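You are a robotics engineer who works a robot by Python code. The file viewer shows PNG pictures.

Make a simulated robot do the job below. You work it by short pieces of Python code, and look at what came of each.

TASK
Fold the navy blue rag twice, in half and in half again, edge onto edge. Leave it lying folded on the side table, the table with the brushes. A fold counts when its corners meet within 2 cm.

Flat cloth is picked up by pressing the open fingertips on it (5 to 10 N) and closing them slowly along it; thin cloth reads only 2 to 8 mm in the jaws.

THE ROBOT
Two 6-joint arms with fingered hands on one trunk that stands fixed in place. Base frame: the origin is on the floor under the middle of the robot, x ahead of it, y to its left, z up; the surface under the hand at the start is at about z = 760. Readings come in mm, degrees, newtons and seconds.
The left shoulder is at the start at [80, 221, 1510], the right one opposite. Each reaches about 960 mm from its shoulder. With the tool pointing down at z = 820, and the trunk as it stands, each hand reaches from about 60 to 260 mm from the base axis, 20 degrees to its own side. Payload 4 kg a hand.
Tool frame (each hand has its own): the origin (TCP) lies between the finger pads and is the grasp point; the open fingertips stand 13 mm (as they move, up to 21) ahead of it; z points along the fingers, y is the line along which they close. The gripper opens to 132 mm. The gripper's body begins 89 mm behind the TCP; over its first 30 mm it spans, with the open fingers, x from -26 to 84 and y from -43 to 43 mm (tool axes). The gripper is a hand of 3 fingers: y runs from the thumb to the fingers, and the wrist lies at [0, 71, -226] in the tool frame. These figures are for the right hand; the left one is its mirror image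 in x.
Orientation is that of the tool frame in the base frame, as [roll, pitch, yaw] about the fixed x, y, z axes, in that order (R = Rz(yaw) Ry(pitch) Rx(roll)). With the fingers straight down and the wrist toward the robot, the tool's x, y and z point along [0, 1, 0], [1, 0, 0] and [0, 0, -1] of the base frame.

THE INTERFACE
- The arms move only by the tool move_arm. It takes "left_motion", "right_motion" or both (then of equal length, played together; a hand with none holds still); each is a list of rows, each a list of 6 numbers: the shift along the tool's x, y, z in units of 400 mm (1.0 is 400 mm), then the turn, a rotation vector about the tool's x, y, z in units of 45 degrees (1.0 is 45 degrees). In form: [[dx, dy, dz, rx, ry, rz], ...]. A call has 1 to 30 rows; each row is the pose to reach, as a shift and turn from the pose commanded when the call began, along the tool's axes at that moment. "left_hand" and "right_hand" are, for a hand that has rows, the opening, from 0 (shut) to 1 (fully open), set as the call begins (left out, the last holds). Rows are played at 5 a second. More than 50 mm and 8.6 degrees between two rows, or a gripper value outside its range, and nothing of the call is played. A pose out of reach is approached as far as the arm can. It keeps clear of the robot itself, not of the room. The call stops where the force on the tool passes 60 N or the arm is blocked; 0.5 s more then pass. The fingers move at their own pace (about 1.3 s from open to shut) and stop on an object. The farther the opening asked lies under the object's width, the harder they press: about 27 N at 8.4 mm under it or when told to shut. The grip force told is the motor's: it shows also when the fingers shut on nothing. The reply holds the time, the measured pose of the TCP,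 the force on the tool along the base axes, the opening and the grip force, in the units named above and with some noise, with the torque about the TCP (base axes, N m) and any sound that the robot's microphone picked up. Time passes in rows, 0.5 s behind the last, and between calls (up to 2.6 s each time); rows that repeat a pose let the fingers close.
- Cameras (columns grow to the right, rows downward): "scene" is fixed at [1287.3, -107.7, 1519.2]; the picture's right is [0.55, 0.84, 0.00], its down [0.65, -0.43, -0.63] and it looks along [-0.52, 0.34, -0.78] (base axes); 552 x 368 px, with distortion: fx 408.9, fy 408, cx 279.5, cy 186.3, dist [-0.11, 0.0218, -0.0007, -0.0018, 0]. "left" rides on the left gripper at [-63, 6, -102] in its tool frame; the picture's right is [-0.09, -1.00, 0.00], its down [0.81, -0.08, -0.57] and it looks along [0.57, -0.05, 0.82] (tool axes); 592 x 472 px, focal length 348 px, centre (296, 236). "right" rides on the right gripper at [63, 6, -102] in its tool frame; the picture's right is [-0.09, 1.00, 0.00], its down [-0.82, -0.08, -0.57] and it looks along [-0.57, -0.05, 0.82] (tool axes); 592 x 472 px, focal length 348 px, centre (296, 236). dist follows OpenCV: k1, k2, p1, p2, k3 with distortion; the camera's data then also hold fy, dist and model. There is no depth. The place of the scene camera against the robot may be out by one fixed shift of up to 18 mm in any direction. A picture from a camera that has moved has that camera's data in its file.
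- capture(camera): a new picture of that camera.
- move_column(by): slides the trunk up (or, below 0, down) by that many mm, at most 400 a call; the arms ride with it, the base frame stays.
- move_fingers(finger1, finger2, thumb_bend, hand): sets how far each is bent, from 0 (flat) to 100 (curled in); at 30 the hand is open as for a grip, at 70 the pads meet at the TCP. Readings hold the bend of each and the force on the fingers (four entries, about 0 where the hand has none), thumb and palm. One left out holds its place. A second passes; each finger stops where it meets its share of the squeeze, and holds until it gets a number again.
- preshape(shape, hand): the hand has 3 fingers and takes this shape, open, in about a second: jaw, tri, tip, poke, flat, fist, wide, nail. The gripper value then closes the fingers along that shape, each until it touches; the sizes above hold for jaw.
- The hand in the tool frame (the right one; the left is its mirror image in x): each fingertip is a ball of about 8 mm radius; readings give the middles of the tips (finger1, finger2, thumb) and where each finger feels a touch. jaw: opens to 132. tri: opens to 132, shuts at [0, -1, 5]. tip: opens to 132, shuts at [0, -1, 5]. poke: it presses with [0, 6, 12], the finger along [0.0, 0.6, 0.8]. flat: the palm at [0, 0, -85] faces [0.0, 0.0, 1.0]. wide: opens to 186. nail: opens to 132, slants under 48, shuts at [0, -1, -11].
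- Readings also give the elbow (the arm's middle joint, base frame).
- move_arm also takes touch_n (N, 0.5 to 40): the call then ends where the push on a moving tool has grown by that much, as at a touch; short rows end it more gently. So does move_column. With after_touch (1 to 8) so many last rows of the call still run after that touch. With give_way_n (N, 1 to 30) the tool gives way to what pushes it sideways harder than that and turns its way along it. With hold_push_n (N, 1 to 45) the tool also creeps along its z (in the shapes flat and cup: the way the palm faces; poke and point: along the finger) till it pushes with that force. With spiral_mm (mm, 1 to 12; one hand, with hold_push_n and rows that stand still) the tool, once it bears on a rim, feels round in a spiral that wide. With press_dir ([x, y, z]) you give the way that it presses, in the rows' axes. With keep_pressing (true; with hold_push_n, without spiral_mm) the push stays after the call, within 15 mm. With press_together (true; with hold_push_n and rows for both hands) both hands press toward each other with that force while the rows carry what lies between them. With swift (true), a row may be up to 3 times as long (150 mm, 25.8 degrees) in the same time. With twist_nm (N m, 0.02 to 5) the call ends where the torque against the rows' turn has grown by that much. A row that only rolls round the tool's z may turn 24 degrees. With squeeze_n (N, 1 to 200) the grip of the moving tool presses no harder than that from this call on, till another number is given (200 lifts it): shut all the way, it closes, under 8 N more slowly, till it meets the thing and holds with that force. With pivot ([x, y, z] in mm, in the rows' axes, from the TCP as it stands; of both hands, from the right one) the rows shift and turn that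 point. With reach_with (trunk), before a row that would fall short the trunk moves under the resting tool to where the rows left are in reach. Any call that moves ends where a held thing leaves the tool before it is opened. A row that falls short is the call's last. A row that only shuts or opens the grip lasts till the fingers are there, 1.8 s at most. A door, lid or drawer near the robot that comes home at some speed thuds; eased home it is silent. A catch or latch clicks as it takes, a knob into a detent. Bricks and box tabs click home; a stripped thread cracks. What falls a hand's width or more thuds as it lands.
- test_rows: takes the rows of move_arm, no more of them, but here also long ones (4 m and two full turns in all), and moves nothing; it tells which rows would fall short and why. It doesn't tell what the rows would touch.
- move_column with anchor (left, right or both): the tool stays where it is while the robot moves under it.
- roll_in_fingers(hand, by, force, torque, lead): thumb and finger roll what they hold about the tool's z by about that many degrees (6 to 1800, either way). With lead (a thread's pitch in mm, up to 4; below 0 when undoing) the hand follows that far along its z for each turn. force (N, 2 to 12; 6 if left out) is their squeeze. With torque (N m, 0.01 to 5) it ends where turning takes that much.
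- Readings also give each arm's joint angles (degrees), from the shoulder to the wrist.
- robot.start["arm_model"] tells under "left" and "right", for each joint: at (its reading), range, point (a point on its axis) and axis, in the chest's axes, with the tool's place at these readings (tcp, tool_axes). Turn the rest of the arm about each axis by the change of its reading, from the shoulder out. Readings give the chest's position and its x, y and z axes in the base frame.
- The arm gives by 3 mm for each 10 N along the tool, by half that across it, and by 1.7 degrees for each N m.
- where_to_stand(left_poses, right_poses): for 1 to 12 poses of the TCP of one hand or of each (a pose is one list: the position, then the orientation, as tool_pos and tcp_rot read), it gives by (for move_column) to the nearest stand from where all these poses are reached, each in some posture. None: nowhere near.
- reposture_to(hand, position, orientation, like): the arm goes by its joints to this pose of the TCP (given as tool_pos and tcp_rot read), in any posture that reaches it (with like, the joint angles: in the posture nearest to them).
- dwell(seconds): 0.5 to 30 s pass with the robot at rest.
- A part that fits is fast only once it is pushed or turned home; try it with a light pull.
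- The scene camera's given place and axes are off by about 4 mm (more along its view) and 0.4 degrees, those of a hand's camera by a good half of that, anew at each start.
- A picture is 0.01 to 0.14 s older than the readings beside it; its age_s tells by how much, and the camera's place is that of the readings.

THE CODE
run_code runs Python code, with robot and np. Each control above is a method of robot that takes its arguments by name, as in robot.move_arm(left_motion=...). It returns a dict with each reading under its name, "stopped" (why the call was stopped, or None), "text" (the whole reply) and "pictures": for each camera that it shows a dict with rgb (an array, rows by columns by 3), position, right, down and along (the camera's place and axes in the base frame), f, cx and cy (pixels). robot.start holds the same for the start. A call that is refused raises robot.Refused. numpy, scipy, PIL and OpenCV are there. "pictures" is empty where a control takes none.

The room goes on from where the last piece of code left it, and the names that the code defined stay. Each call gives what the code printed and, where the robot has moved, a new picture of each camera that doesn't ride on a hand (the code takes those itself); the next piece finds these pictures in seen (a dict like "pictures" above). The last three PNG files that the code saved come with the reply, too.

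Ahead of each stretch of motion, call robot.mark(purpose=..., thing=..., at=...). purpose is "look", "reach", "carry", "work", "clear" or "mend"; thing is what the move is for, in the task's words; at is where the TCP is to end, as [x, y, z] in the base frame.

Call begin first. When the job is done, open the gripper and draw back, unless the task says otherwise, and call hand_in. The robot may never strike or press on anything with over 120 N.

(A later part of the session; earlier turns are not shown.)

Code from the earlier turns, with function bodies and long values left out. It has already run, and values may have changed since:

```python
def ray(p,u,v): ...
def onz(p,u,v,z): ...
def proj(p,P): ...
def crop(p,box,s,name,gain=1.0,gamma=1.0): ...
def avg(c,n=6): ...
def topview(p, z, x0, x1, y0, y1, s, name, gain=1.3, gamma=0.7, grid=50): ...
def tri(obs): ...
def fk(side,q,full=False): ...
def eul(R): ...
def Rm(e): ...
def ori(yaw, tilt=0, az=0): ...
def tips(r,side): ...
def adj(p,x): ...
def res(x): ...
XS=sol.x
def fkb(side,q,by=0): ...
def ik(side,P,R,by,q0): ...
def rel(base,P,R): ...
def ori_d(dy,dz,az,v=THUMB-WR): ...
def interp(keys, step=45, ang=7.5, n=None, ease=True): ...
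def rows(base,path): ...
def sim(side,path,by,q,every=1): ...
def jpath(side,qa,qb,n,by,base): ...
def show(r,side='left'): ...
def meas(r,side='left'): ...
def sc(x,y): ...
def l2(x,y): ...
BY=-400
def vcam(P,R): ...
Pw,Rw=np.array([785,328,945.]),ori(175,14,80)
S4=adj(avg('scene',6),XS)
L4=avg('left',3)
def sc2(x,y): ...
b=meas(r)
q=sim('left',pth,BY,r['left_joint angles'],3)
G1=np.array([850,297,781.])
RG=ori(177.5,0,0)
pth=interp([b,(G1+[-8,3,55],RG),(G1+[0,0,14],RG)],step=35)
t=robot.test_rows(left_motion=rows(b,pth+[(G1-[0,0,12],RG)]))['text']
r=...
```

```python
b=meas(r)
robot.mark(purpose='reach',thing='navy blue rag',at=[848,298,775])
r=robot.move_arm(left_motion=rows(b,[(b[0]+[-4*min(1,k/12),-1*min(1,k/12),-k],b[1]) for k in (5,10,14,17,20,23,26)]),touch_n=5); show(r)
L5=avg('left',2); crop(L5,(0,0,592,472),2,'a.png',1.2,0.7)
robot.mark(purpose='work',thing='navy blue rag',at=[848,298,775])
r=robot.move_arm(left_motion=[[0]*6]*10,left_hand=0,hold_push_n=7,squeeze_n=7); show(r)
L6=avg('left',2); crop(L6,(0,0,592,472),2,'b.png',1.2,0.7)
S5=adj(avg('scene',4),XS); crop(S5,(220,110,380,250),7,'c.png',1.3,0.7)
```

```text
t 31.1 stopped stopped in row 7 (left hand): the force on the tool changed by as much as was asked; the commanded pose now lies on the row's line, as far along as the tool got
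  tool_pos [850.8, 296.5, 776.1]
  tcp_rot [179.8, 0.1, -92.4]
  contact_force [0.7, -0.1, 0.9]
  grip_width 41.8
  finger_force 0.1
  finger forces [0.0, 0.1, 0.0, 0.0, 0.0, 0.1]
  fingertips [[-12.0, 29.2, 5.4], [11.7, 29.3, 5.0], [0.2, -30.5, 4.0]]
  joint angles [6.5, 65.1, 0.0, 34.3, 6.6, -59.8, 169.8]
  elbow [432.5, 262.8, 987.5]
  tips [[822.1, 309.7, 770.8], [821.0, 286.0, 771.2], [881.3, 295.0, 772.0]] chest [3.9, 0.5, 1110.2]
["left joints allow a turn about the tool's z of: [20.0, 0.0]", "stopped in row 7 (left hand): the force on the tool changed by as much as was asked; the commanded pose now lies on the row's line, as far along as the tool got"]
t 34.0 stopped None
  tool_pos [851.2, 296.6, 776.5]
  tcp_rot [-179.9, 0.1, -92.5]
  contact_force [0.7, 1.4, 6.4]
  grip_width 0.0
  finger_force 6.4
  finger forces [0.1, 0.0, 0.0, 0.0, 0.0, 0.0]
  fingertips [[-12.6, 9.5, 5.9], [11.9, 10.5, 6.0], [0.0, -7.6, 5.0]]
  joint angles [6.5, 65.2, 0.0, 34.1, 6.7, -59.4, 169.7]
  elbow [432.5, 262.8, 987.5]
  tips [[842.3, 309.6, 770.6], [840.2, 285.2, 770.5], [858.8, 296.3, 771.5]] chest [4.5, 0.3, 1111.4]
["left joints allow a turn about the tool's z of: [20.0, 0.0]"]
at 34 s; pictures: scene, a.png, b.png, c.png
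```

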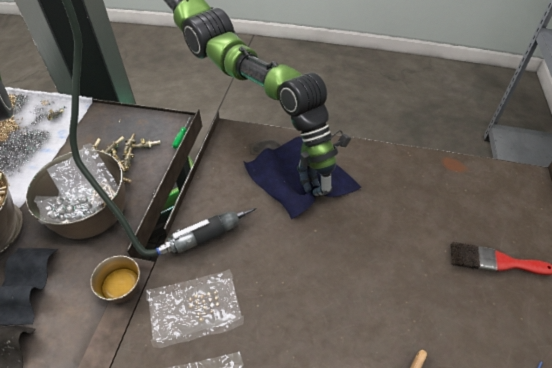

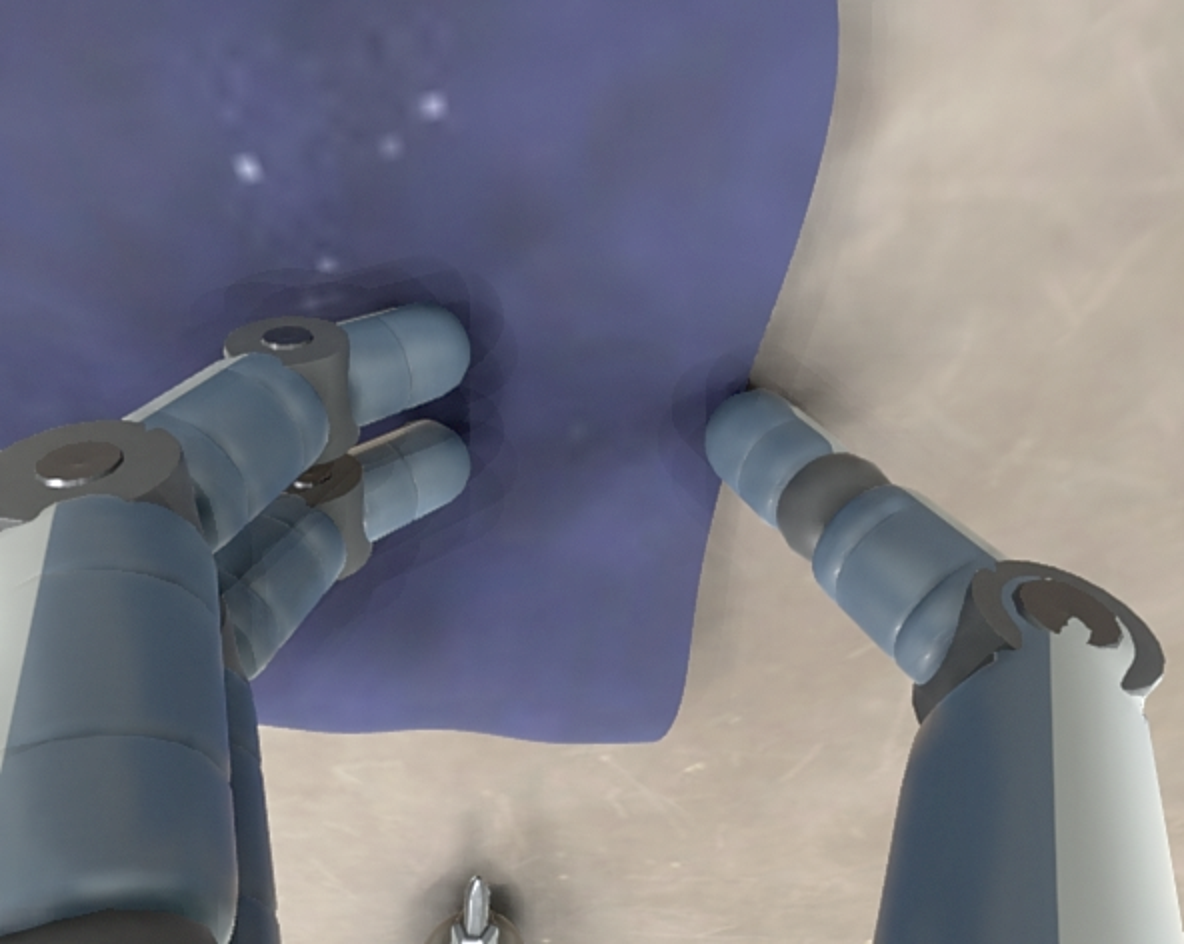

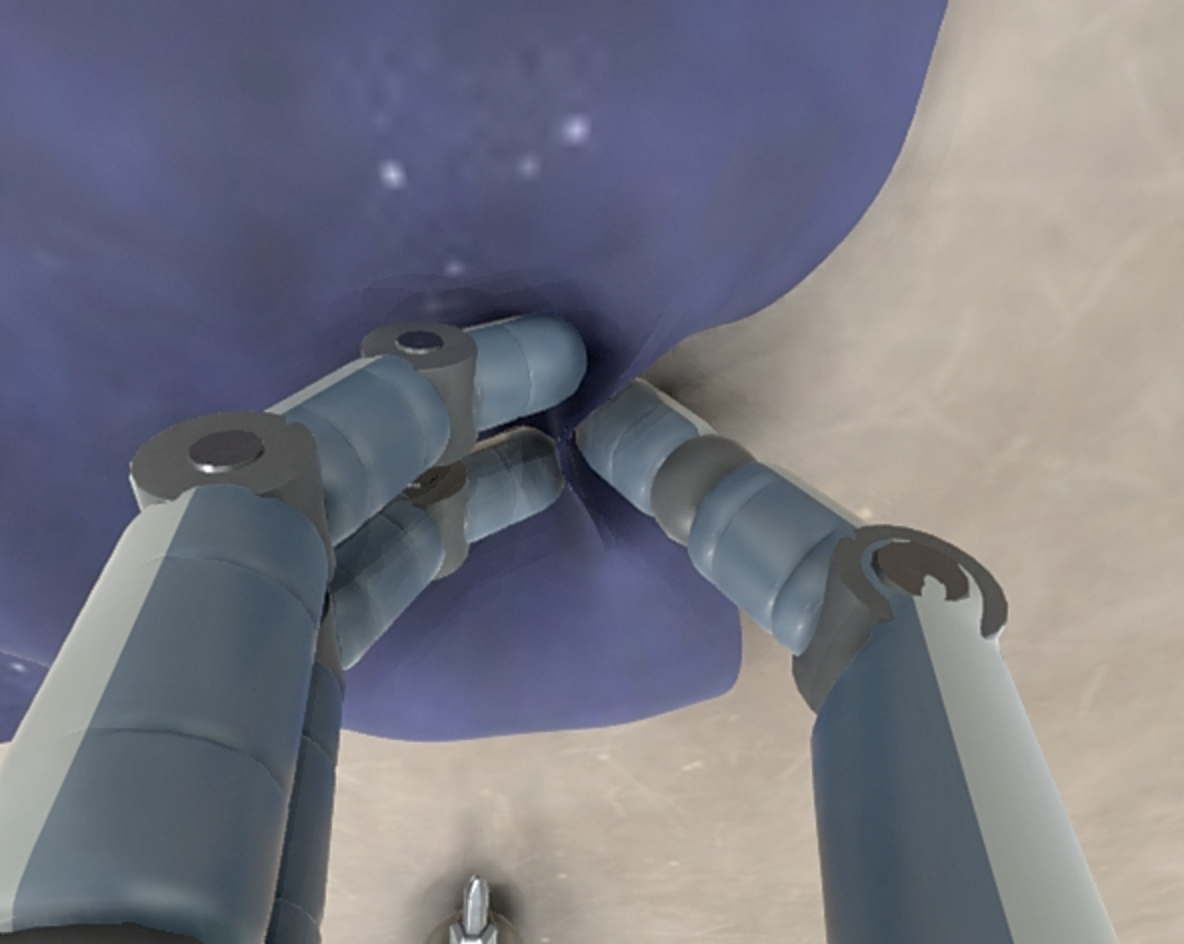

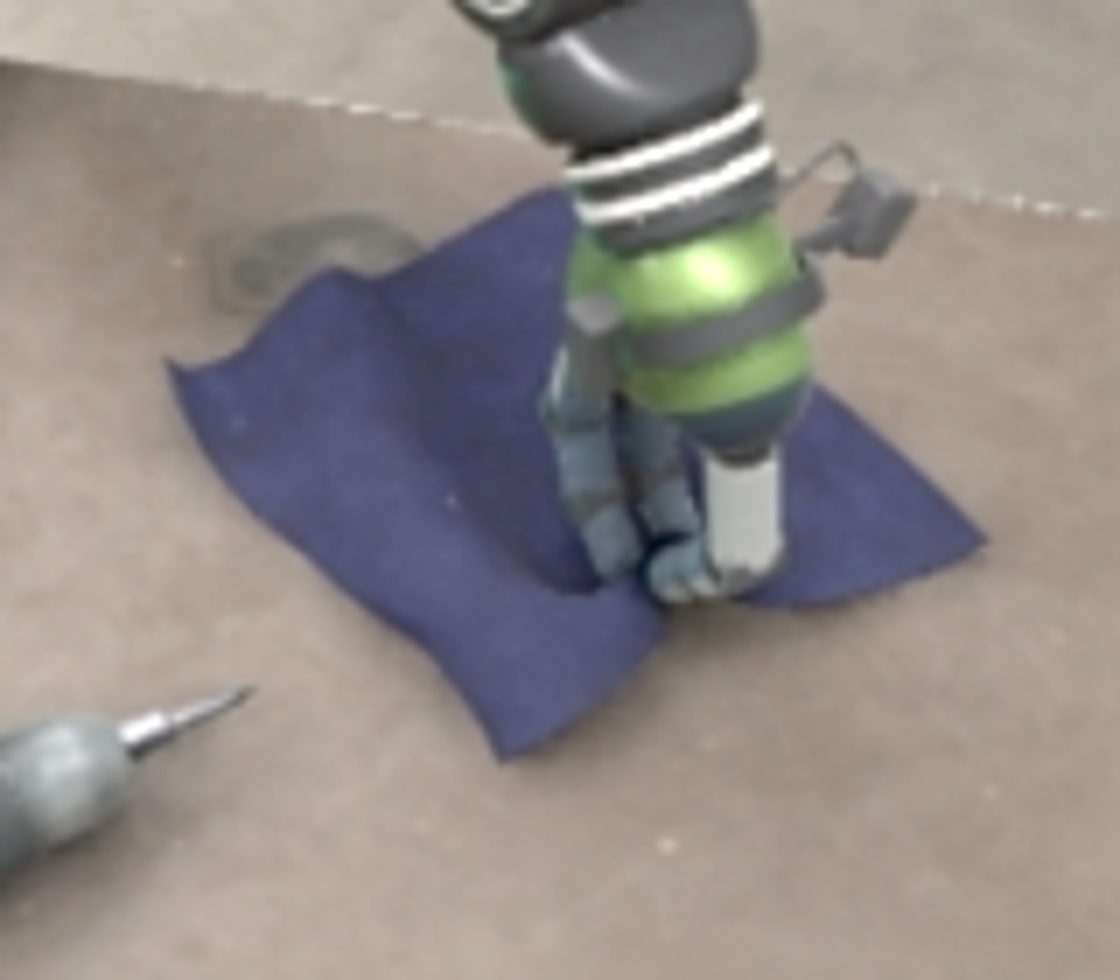

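```python
b=meas(r)
pth=[(b[0]+d,b[1]) for d in ([0,0,0],[0,0,3],[-1,0,10],[-4,0,20],[-9,0,31],[-15,0,41],[-21,0,48])]
robot.mark(purpose='work',thing='navy blue rag',at=[830,297,825])
r=robot.move_arm(left_motion=rows(b,pth),left_hand=0,squeeze_n=25); show(r)
L6=avg('left',2); crop(L6,(0,0,592,472),2,'b.png',1.2,0.7)
S5=adj(avg('scene',4),XS); crop(S5,(220,110,380,250),7,'c.png',1.3,0.7)
```

```text
t 36.1 stopped None
  tool_pos [828.9, 295.6, 820.9]
  tcp_rot [-180.0, 0.0, -92.5]
  contact_force [0.3, -0.3, 0.5]
  grip_width 0.0
  finger_force 24.9
  finger forces [0.0, 0.0, 0.0, 0.1, 0.1, 0.1]
  fingertips [[-11.7, 9.5, 5.2], [11.7, 8.5, 4.8], [0.1, -4.6, 3.6]]
  joint angles [6.6, 60.5, 0.0, 51.0, 6.1, -71.7, 171.1]
  elbow [422.9, 261.5, 960.5]
  tips [[819.9, 307.7, 815.7], [819.9, 284.3, 816.1], [833.5, 295.3, 817.3]] chest [5.1, 1.4, 1110.9]
["left joints allow a turn about the tool's z of: [50.0, 0.0]"]
at 36 s; pictures: scene, b.png, c.png
```

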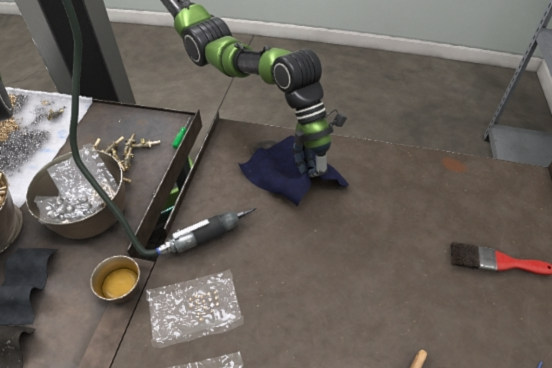

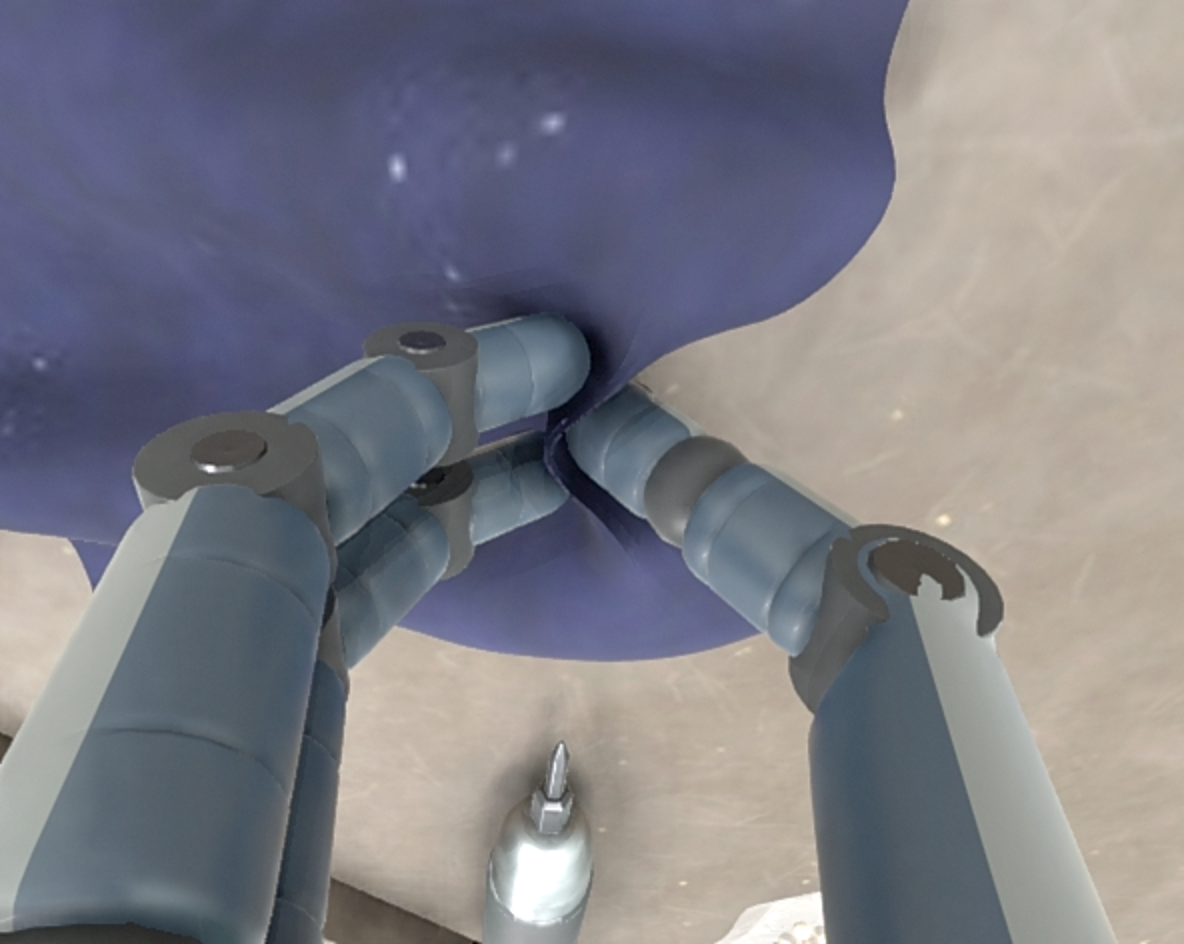

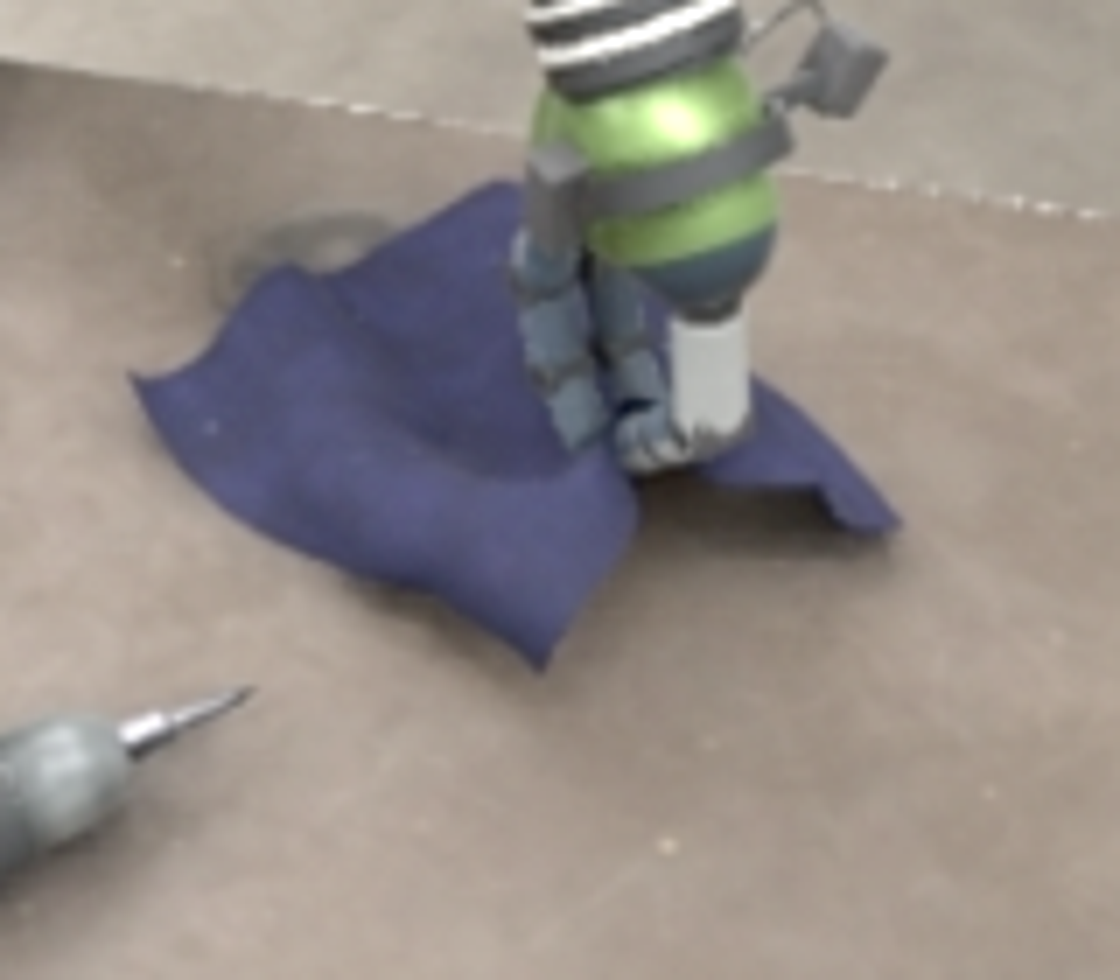

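```python
b=meas(r)
pth=interp([b,(np.array([808,296,850.]),ori(177.5,25,0)),(np.array([778,295,868.]),ori(177.5,55,0))],step=12,ang=5)
q=sim('left',pth,BY,r['left_joint angles'],3)
t=robot.test_rows(left_motion=rows(b,pth))['text']; print(t)
def look(box=(220,110,380,250),n=4):
    global Lc,Sc
    Lc=avg('left',2); crop(Lc,(0,0,592,472),2,'b.png',1.25,0.62)
    Sc=adj(avg('scene',n),XS); crop(Sc,box,7,'c.png',1.4,0.62)
if t.startswith('every'):
    robot.mark(purpose='work',thing='navy blue rag',at=[778,295,868])
    r=robot.move_arm(left_motion=rows(b,pth)); show(r); look()
```

```text
0 [828. 296. 823.] [  7.  60.   0.  51.   6. -70. 171.] err 0.0 elbow [421. 260. 957.] wrist [ 751.  299. 1047.]
3 [818. 296. 839.] [  7.  49.   0.  72.   8. -68. 171.] err 0.0 elbow [386. 260. 894.] wrist [ 695.  299. 1041.]
6 [806. 296. 852.] [  8.  40.   0.  87.  10. -60. 170.] err 0.0 elbow [345. 258. 845.] wrist [ 639.  299. 1019.]
9 [793. 296. 862.] [  9.  31.   0.  97.  14. -48. 167.] err 0.0 elbow [300. 254. 807.] wrist [591. 299. 985.]
12 [780. 295. 868.] [  9.  23.   0. 102.  20. -33. 162.] err 0.0 elbow [259. 250. 780.] wrist [556. 298. 945.]
13 [778. 295. 868.] [  9.  22.   0. 102.  21. -31. 160.] err 0.0 elbow [253. 249. 777.] wrist [553. 298. 940.]
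every row is in reach
left fingertips at the last pose, as now bent (base frame): [[776.0, 308.0, 857.0], [776.0, 284.0, 857.0], [783.0, 296.0, 869.0]]
t 39.4 stopped None
  tool_pos [777.3, 296.2, 868.8]
  tcp_rot [-124.8, 2.1, -91.2]
  contact_force [-0.2, 1.0, 0.4]
  grip_width 0.0
  finger_force 25.5
  finger forces [0.0, 0.0, 0.1, 0.0, 0.1, 0.0]
  fingertips [[-12.6, 8.5, 5.0], [11.7, 8.5, 4.8], [0.1, -4.6, 3.6]]
  joint angles [9.4, 21.4, 0.0, 103.7, 21.1, -31.3, 160.8]
  elbow [250.5, 246.8, 775.9]
  tips [[776.8, 309.2, 859.4], [776.2, 284.9, 858.7], [782.9, 295.9, 870.5]] chest [4.2, 0.5, 1110.5]
["left joints allow a turn about the tool's z of: [150.0, 0.0]"]
at 39 s; pictures: scene, b.png, c.png
```

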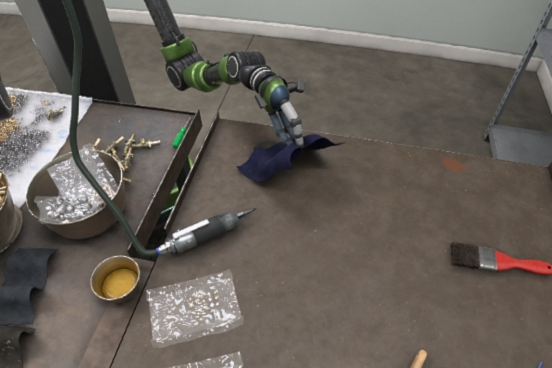

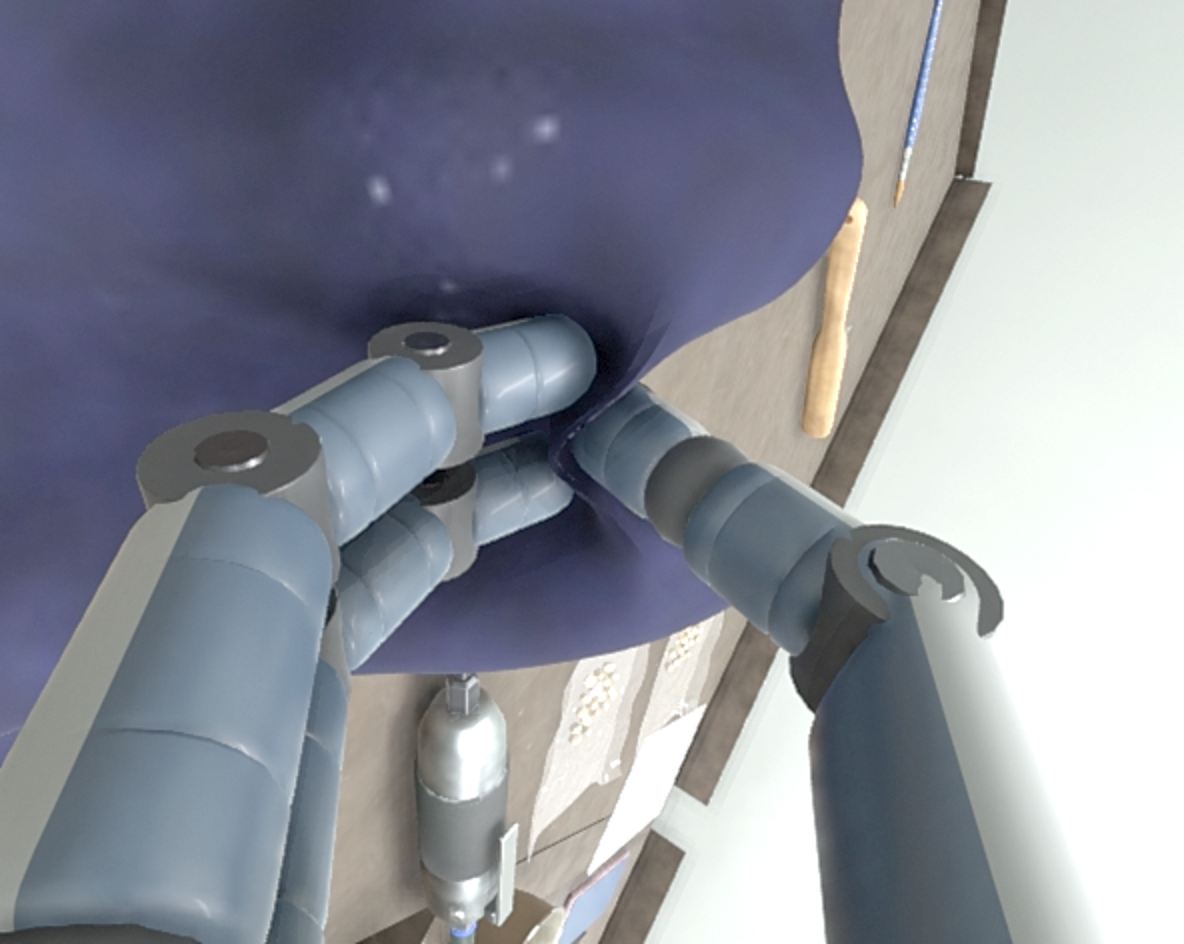

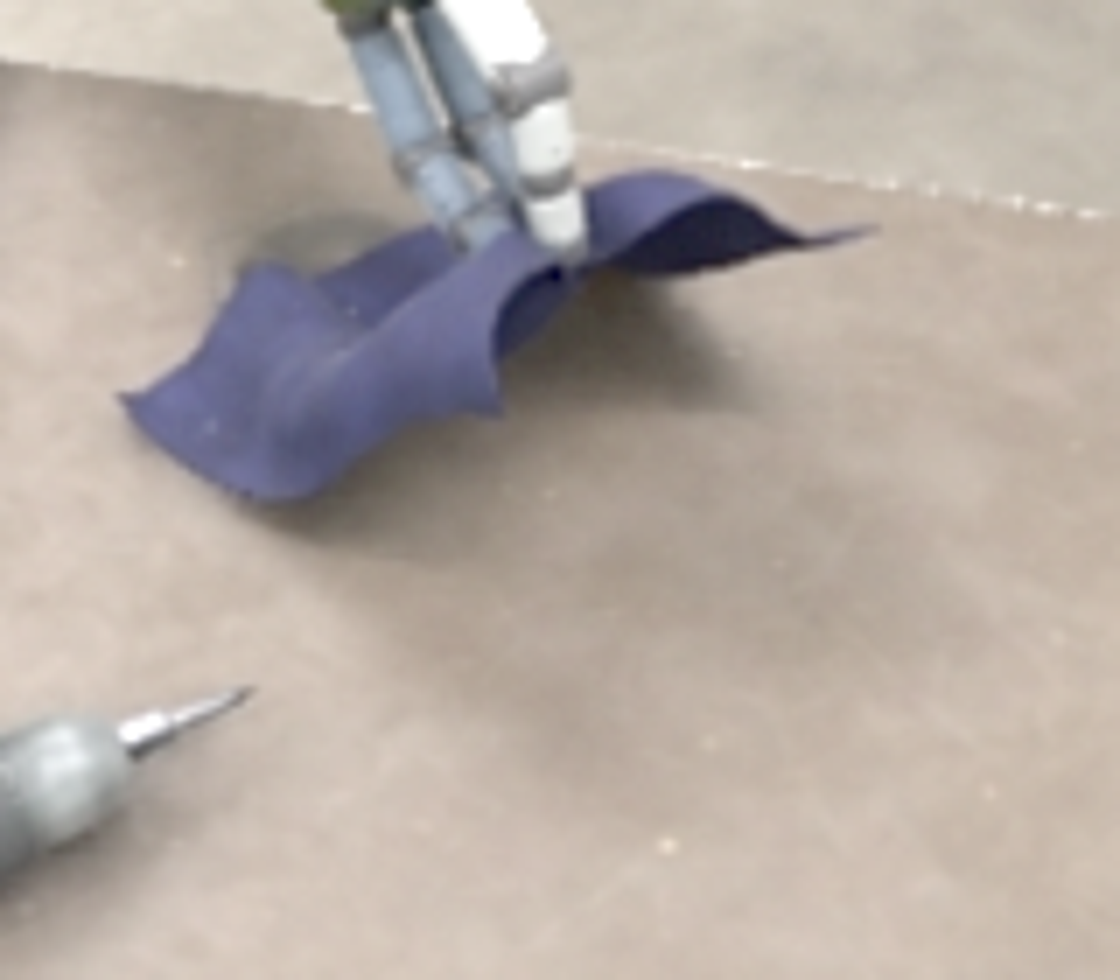

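```python
b=meas(r)
pth=interp([b,(np.array([752,294,855.]),ori(178,62,0)),(np.array([722,293,830.]),ori(178,62,0))],step=8,ang=3)
q=sim('left',pth,BY,r['left_joint angles'],3)
t=robot.test_rows(left_motion=rows(b,pth))['text']; print(t)
if t.startswith('every'):
    robot.mark(purpose='work',thing='navy blue rag',at=[722,293,830])
    r=robot.move_arm(left_motion=rows(b,pth)); show(r); look((200,90,360,230))
```

```text
0 [775. 296. 868.] [  9.  21.   0. 103.  22. -30. 160.] err 0.0 elbow [249. 249. 775.] wrist [549. 298. 936.]
3 [757. 294. 858.] [ 10.  16.   0. 105.  28. -23. 154.] err 0.0 elbow [219. 244. 761.] wrist [526. 297. 907.]
6 [739. 293. 846.] [ 10.  13.   0. 107.  33. -21. 149.] err 0.0 elbow [196. 241. 752.] wrist [507. 296. 889.]
9 [724. 293. 832.] [ 10.  10.   0. 109.  36. -20. 146.] err 0.0 elbow [177. 238. 747.] wrist [491. 295. 875.]
10 [722. 293. 830.] [ 10.   9.   0. 109.  36. -19. 146.] err 0.0 elbow [175. 238. 746.] wrist [490. 295. 874.]
every row is in reach
left fingertips at the last pose, as now bent (base frame): [[722.0, 305.0, 819.0], [722.0, 281.0, 818.0], [727.0, 293.0, 831.0]]
t 42.0 stopped None
  tool_pos [720.9, 290.4, 827.8]
  tcp_rot [-118.3, 1.5, -91.0]
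  contact_force [0.2, 0.0, 0.1]
  grip_width 0.0
  finger_force 24.9
  finger forces [0.0, 0.0, 0.1, 0.1, 0.0, 0.0]
  fingertips [[-12.6, 8.5, 5.0], [11.7, 8.5, 4.8], [0.1, -4.6, 3.6]]
  joint angles [10.4, 8.7, 0.0, 109.7, 36.4, -19.8, 146.2]
  elbow [172.0, 235.7, 744.0]
  tips [[721.5, 303.2, 818.3], [720.9, 279.0, 817.7], [726.2, 290.1, 830.1]] chest [3.8, 0.5, 1110.5]
["left joints allow a turn about the tool's z of: [330.0, 0.0]"]
at 42 s; pictures: scene, b.png, c.png
```

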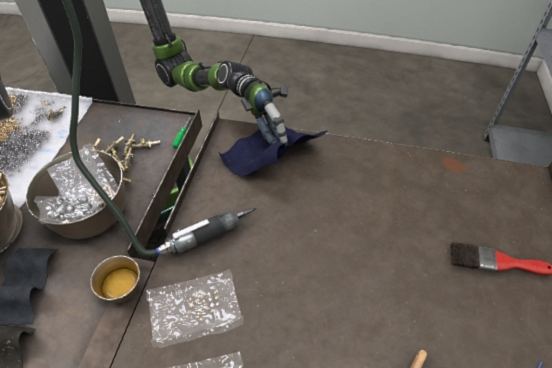

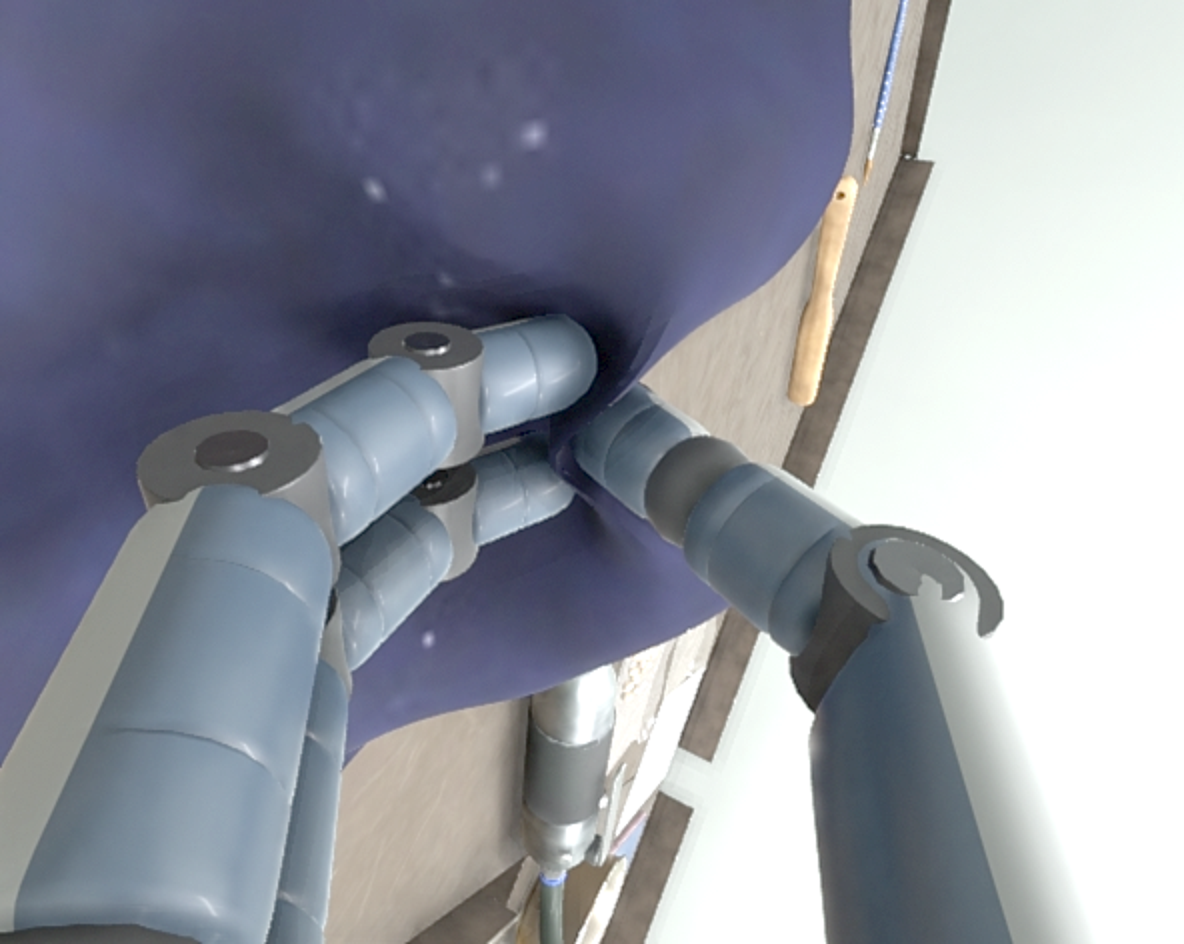

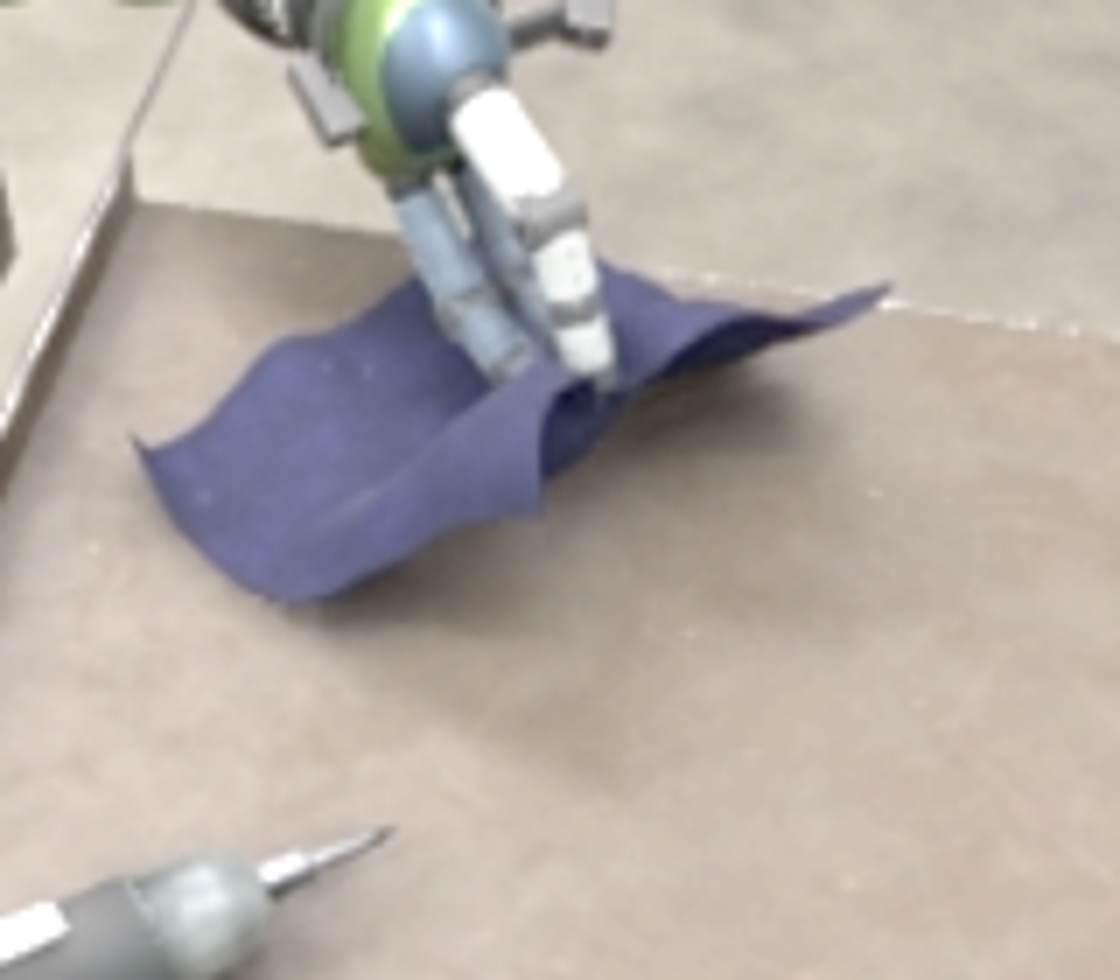

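```python
print('D',onz(Sc,200+130/7,90+435/7,780),'bend',onz(Sc,200+295/7,90+600/7,763))
b=meas(r)
pth=interp([b,(np.array([765,298,895.]),ori(176,70,-4)),(np.array([812,305,955.]),ori(173,88,-7))],step=18,ang=3)
q=sim('left',pth,BY,r['left_joint angles'],2)
t=robot.test_rows(left_motion=rows(b,pth))['text']; print(t)
if t.startswith('every'):
    robot.mark(purpose='work',thing='navy blue rag',at=[812,305,955])
    r=robot.move_arm(left_motion=rows(b,pth)); show(r); look((220,90,380,230))
```

```text
D [628.63797279 164.98138521 780.        ] bend [714.66889605 181.92101945 763.        ]
0 [724. 291. 833.] [ 10.  10.   0. 109.  37. -19. 146.] err 0.0 elbow [177. 238. 747.] wrist [492. 295. 875.]
2 [740. 294. 858.] [ 11.  13.   0. 107.  43. -19. 142.] err 0.0 elbow [195. 243. 752.] wrist [506. 302. 889.]
4 [757. 297. 883.] [ 11.  16.   0. 105.  51. -18. 135.] err 0.0 elbow [214. 248. 759.] wrist [521. 310. 901.]
6 [772. 299. 904.] [ 12.  18.   0. 102.  65. -17. 122.] err 0.0 elbow [229. 252. 766.] wrist [536. 317. 905.]
8 [786. 301. 924.] [ 12.  20.   0.  99.  89. -15.  99.] err 0.0 elbow [241. 256. 772.] wrist [552. 323. 904.]
10 [799. 303. 941.] [ 12.  22.   0.  95. 114. -17.  75.] err 0.0 elbow [253. 259. 778.] wrist [568. 328. 899.]
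12 [810. 305. 953.] [ 12.  24.   0.  90. 131. -21.  59.] err 0.0 elbow [264. 262. 784.] wrist [583. 332. 894.]
13 [812. 305. 955.] [ 12.  25.   0.  90. 134. -21.  56.] err 0.0 elbow [266. 262. 786.] wrist [586. 333. 892.]
every row is in reach
left fingertips at the last pose, as now bent (base frame): [[818.0, 318.0, 948.0], [815.0, 295.0, 947.0], [816.0, 307.0, 961.0]]
t 45.3 stopped None
  tool_pos [811.6, 308.1, 955.6]
  tcp_rot [-91.6, 0.3, -97.2]
  contact_force [0.5, -0.1, -0.6]
  grip_width 0.0
  finger_force 25.2
  finger forces [0.1, 0.0, 0.0, 0.0, 0.0, 0.0]
  fingertips [[-12.4, 7.1, 4.8], [11.2, 8.3, 4.0], [0.1, -4.6, 3.6]]
  joint angles [12.9, 24.4, 0.0, 90.4, 133.6, -22.1, 56.9]
  elbow [264.2, 261.3, 785.7]
  tips [[817.7, 319.9, 948.4], [813.9, 296.6, 947.1], [815.3, 307.5, 960.1]] chest [4.3, 0.6, 1110.5]
["left joints allow a turn about the tool's z of: [320.0, -10.0]"]
at 46 s; pictures: scene, b.png, c.png
```

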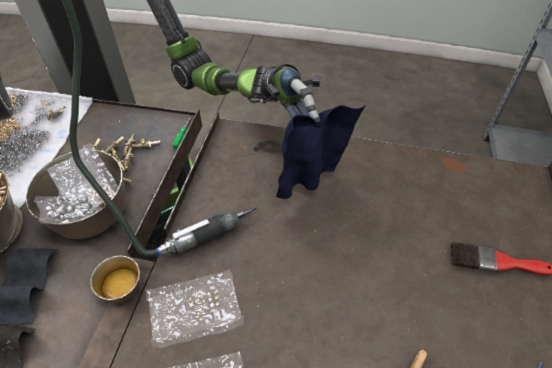

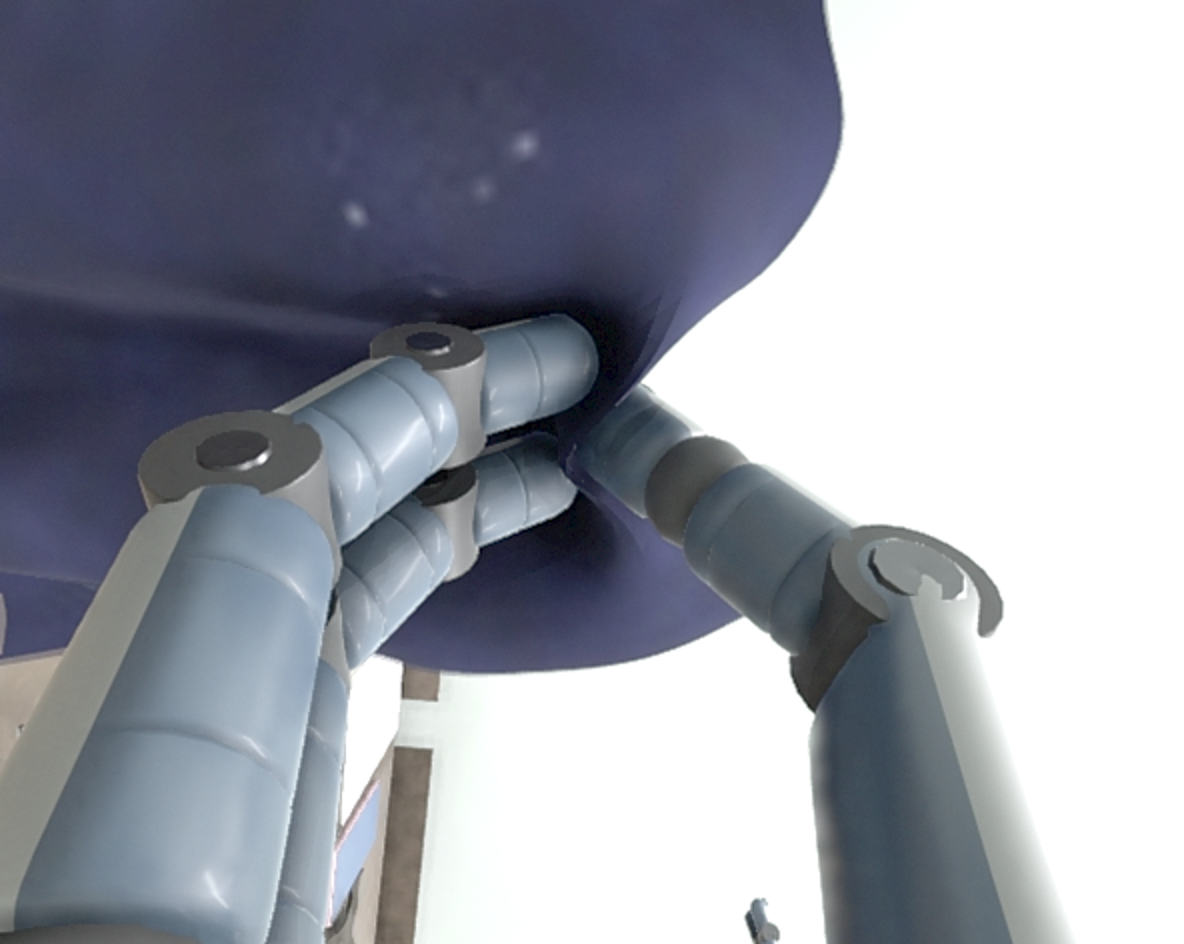

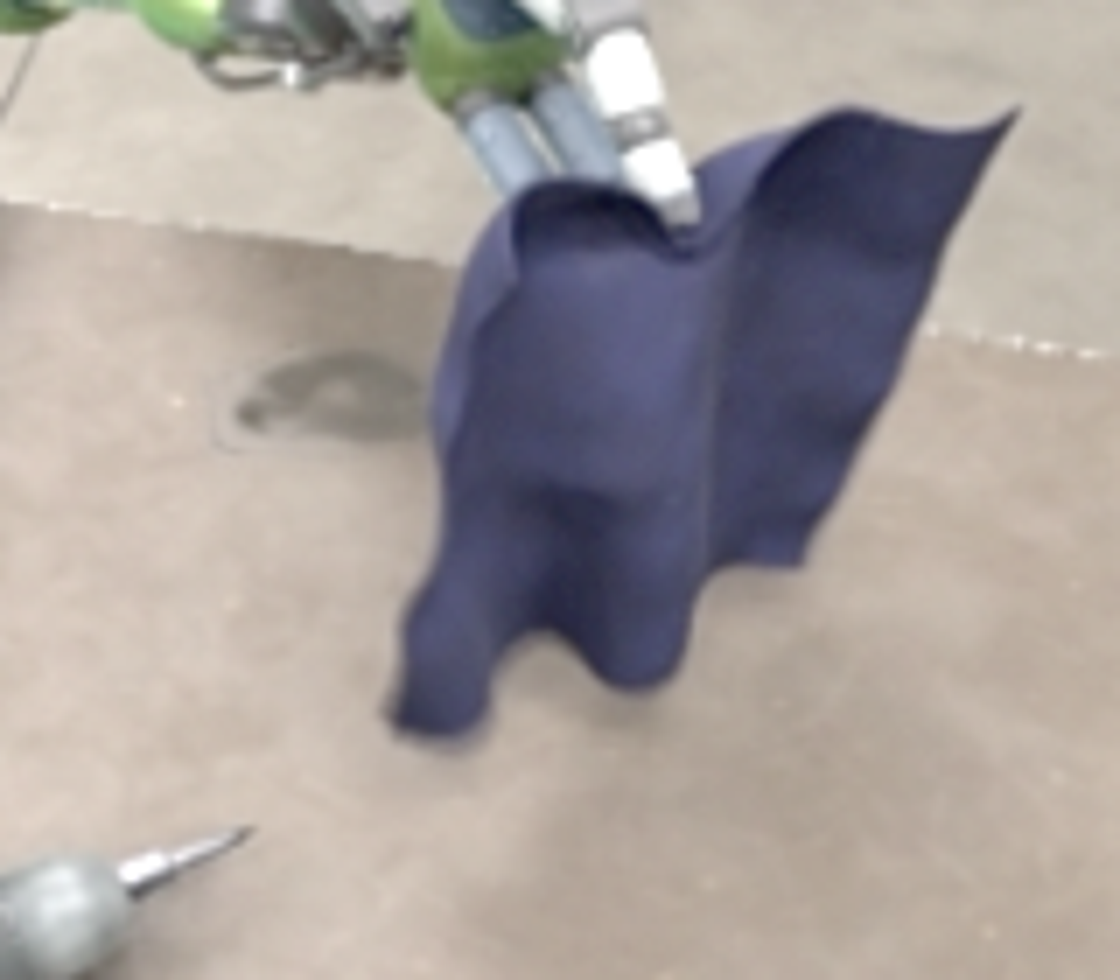

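```python
for n,(x,y) in dict(D=(388,720),m1=(540,635),m2=(635,690),A=(803,565),B=(1020,108),C=(520,280)).items():
    o,d=ray(Sc,220+x/7,90+y/7); print(n,[(o+d*(z-o[2])/d[2]).round() for z in ((770,790,810) if n in 'Dm1m2A' else (940,960,980))])
b=meas(r)
pth=interp([b,(np.array([793,307,932.]),ori(173,88,-7)),(np.array([738,310,900.]),ori(173,82,-7))],step=9,ang=3)
q=sim('left',pth,BY,r['left_joint angles'],3)
t=robot.test_rows(left_motion=rows(b,pth))['text']; print(t)
if t.startswith('every'):
    robot.mark(purpose='work',thing='navy blue rag',at=[738,310,900])
    r=robot.move_arm(left_motion=rows(b,pth)); show(r); look((220,90,380,230))
```

```text
D [array([808., 218., 770.]), array([821., 209., 790.]), array([834., 201., 810.])]
m1 [array([805., 281., 770.]), array([818., 271., 790.]), array([831., 261., 810.])]
m2 [array([842., 294., 770.]), array([854., 284., 790.]), array([867., 273., 810.])]
A [array([829., 376., 770.]), array([841., 363., 790.]), array([854., 351., 810.])]
B [array([823., 444., 940.]), array([840., 425., 960.]), array([856., 406., 980.])]
C [array([803., 267., 940.]), array([821., 255., 960.]), array([838., 242., 980.])]
0 [810. 308. 953.] [ 13.  25.   0.  89. 135. -23.  56.] err 0.0 elbow [265. 263. 785.] wrist [584. 337. 889.]
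3 [796. 307. 935.] [ 13.  22.   0.  91. 136. -23.  54.] err 0.0 elbow [248. 260. 775.] wrist [570. 335. 872.]
6 [777. 307. 919.] [ 14.  18.   0.  95. 131. -22.  60.] err 0.0 elbow [229. 257. 766.] wrist [549. 335. 865.]
9 [755. 308. 907.] [ 15.  15.   0.  99. 122. -21.  68.] err 0.0 elbow [207. 254. 757.] wrist [525. 337. 861.]
12 [738. 310. 900.] [ 15.  12.   0. 103. 115. -21.  76.] err 0.0 elbow [192. 252. 752.] wrist [506. 338. 861.]
every row is in reach
left fingertips at the last pose, as now bent (base frame): [[744.0, 320.0, 893.0], [740.0, 296.0, 892.0], [743.0, 308.0, 905.0]]
t 51.8 stopped None
  tool_pos [738.7, 309.7, 899.8]
  tcp_rot [-97.9, -0.2, -96.7]
  contact_force [-0.3, -0.2, 0.1]
  grip_width 0.0
  finger_force 24.9
  finger forces [0.0, 0.0, 0.0, 0.0, 0.0, 0.0]
  fingertips [[-12.4, 7.1, 4.8], [11.2, 8.3, 4.0], [0.1, -4.6, 3.6]]
  joint angles [15.3, 11.8, 0.0, 103.5, 115.0, -20.4, 75.9]
  elbow [190.5, 252.5, 753.3]
  tips [[743.9, 321.5, 892.1], [740.2, 298.2, 891.1], [742.9, 309.1, 903.9]] chest [3.9, 0.6, 1110.5]
["left joints allow a turn about the tool's z of: [330.0, -20.0]"]
at 52 s; pictures: scene, b.png, c.png
```

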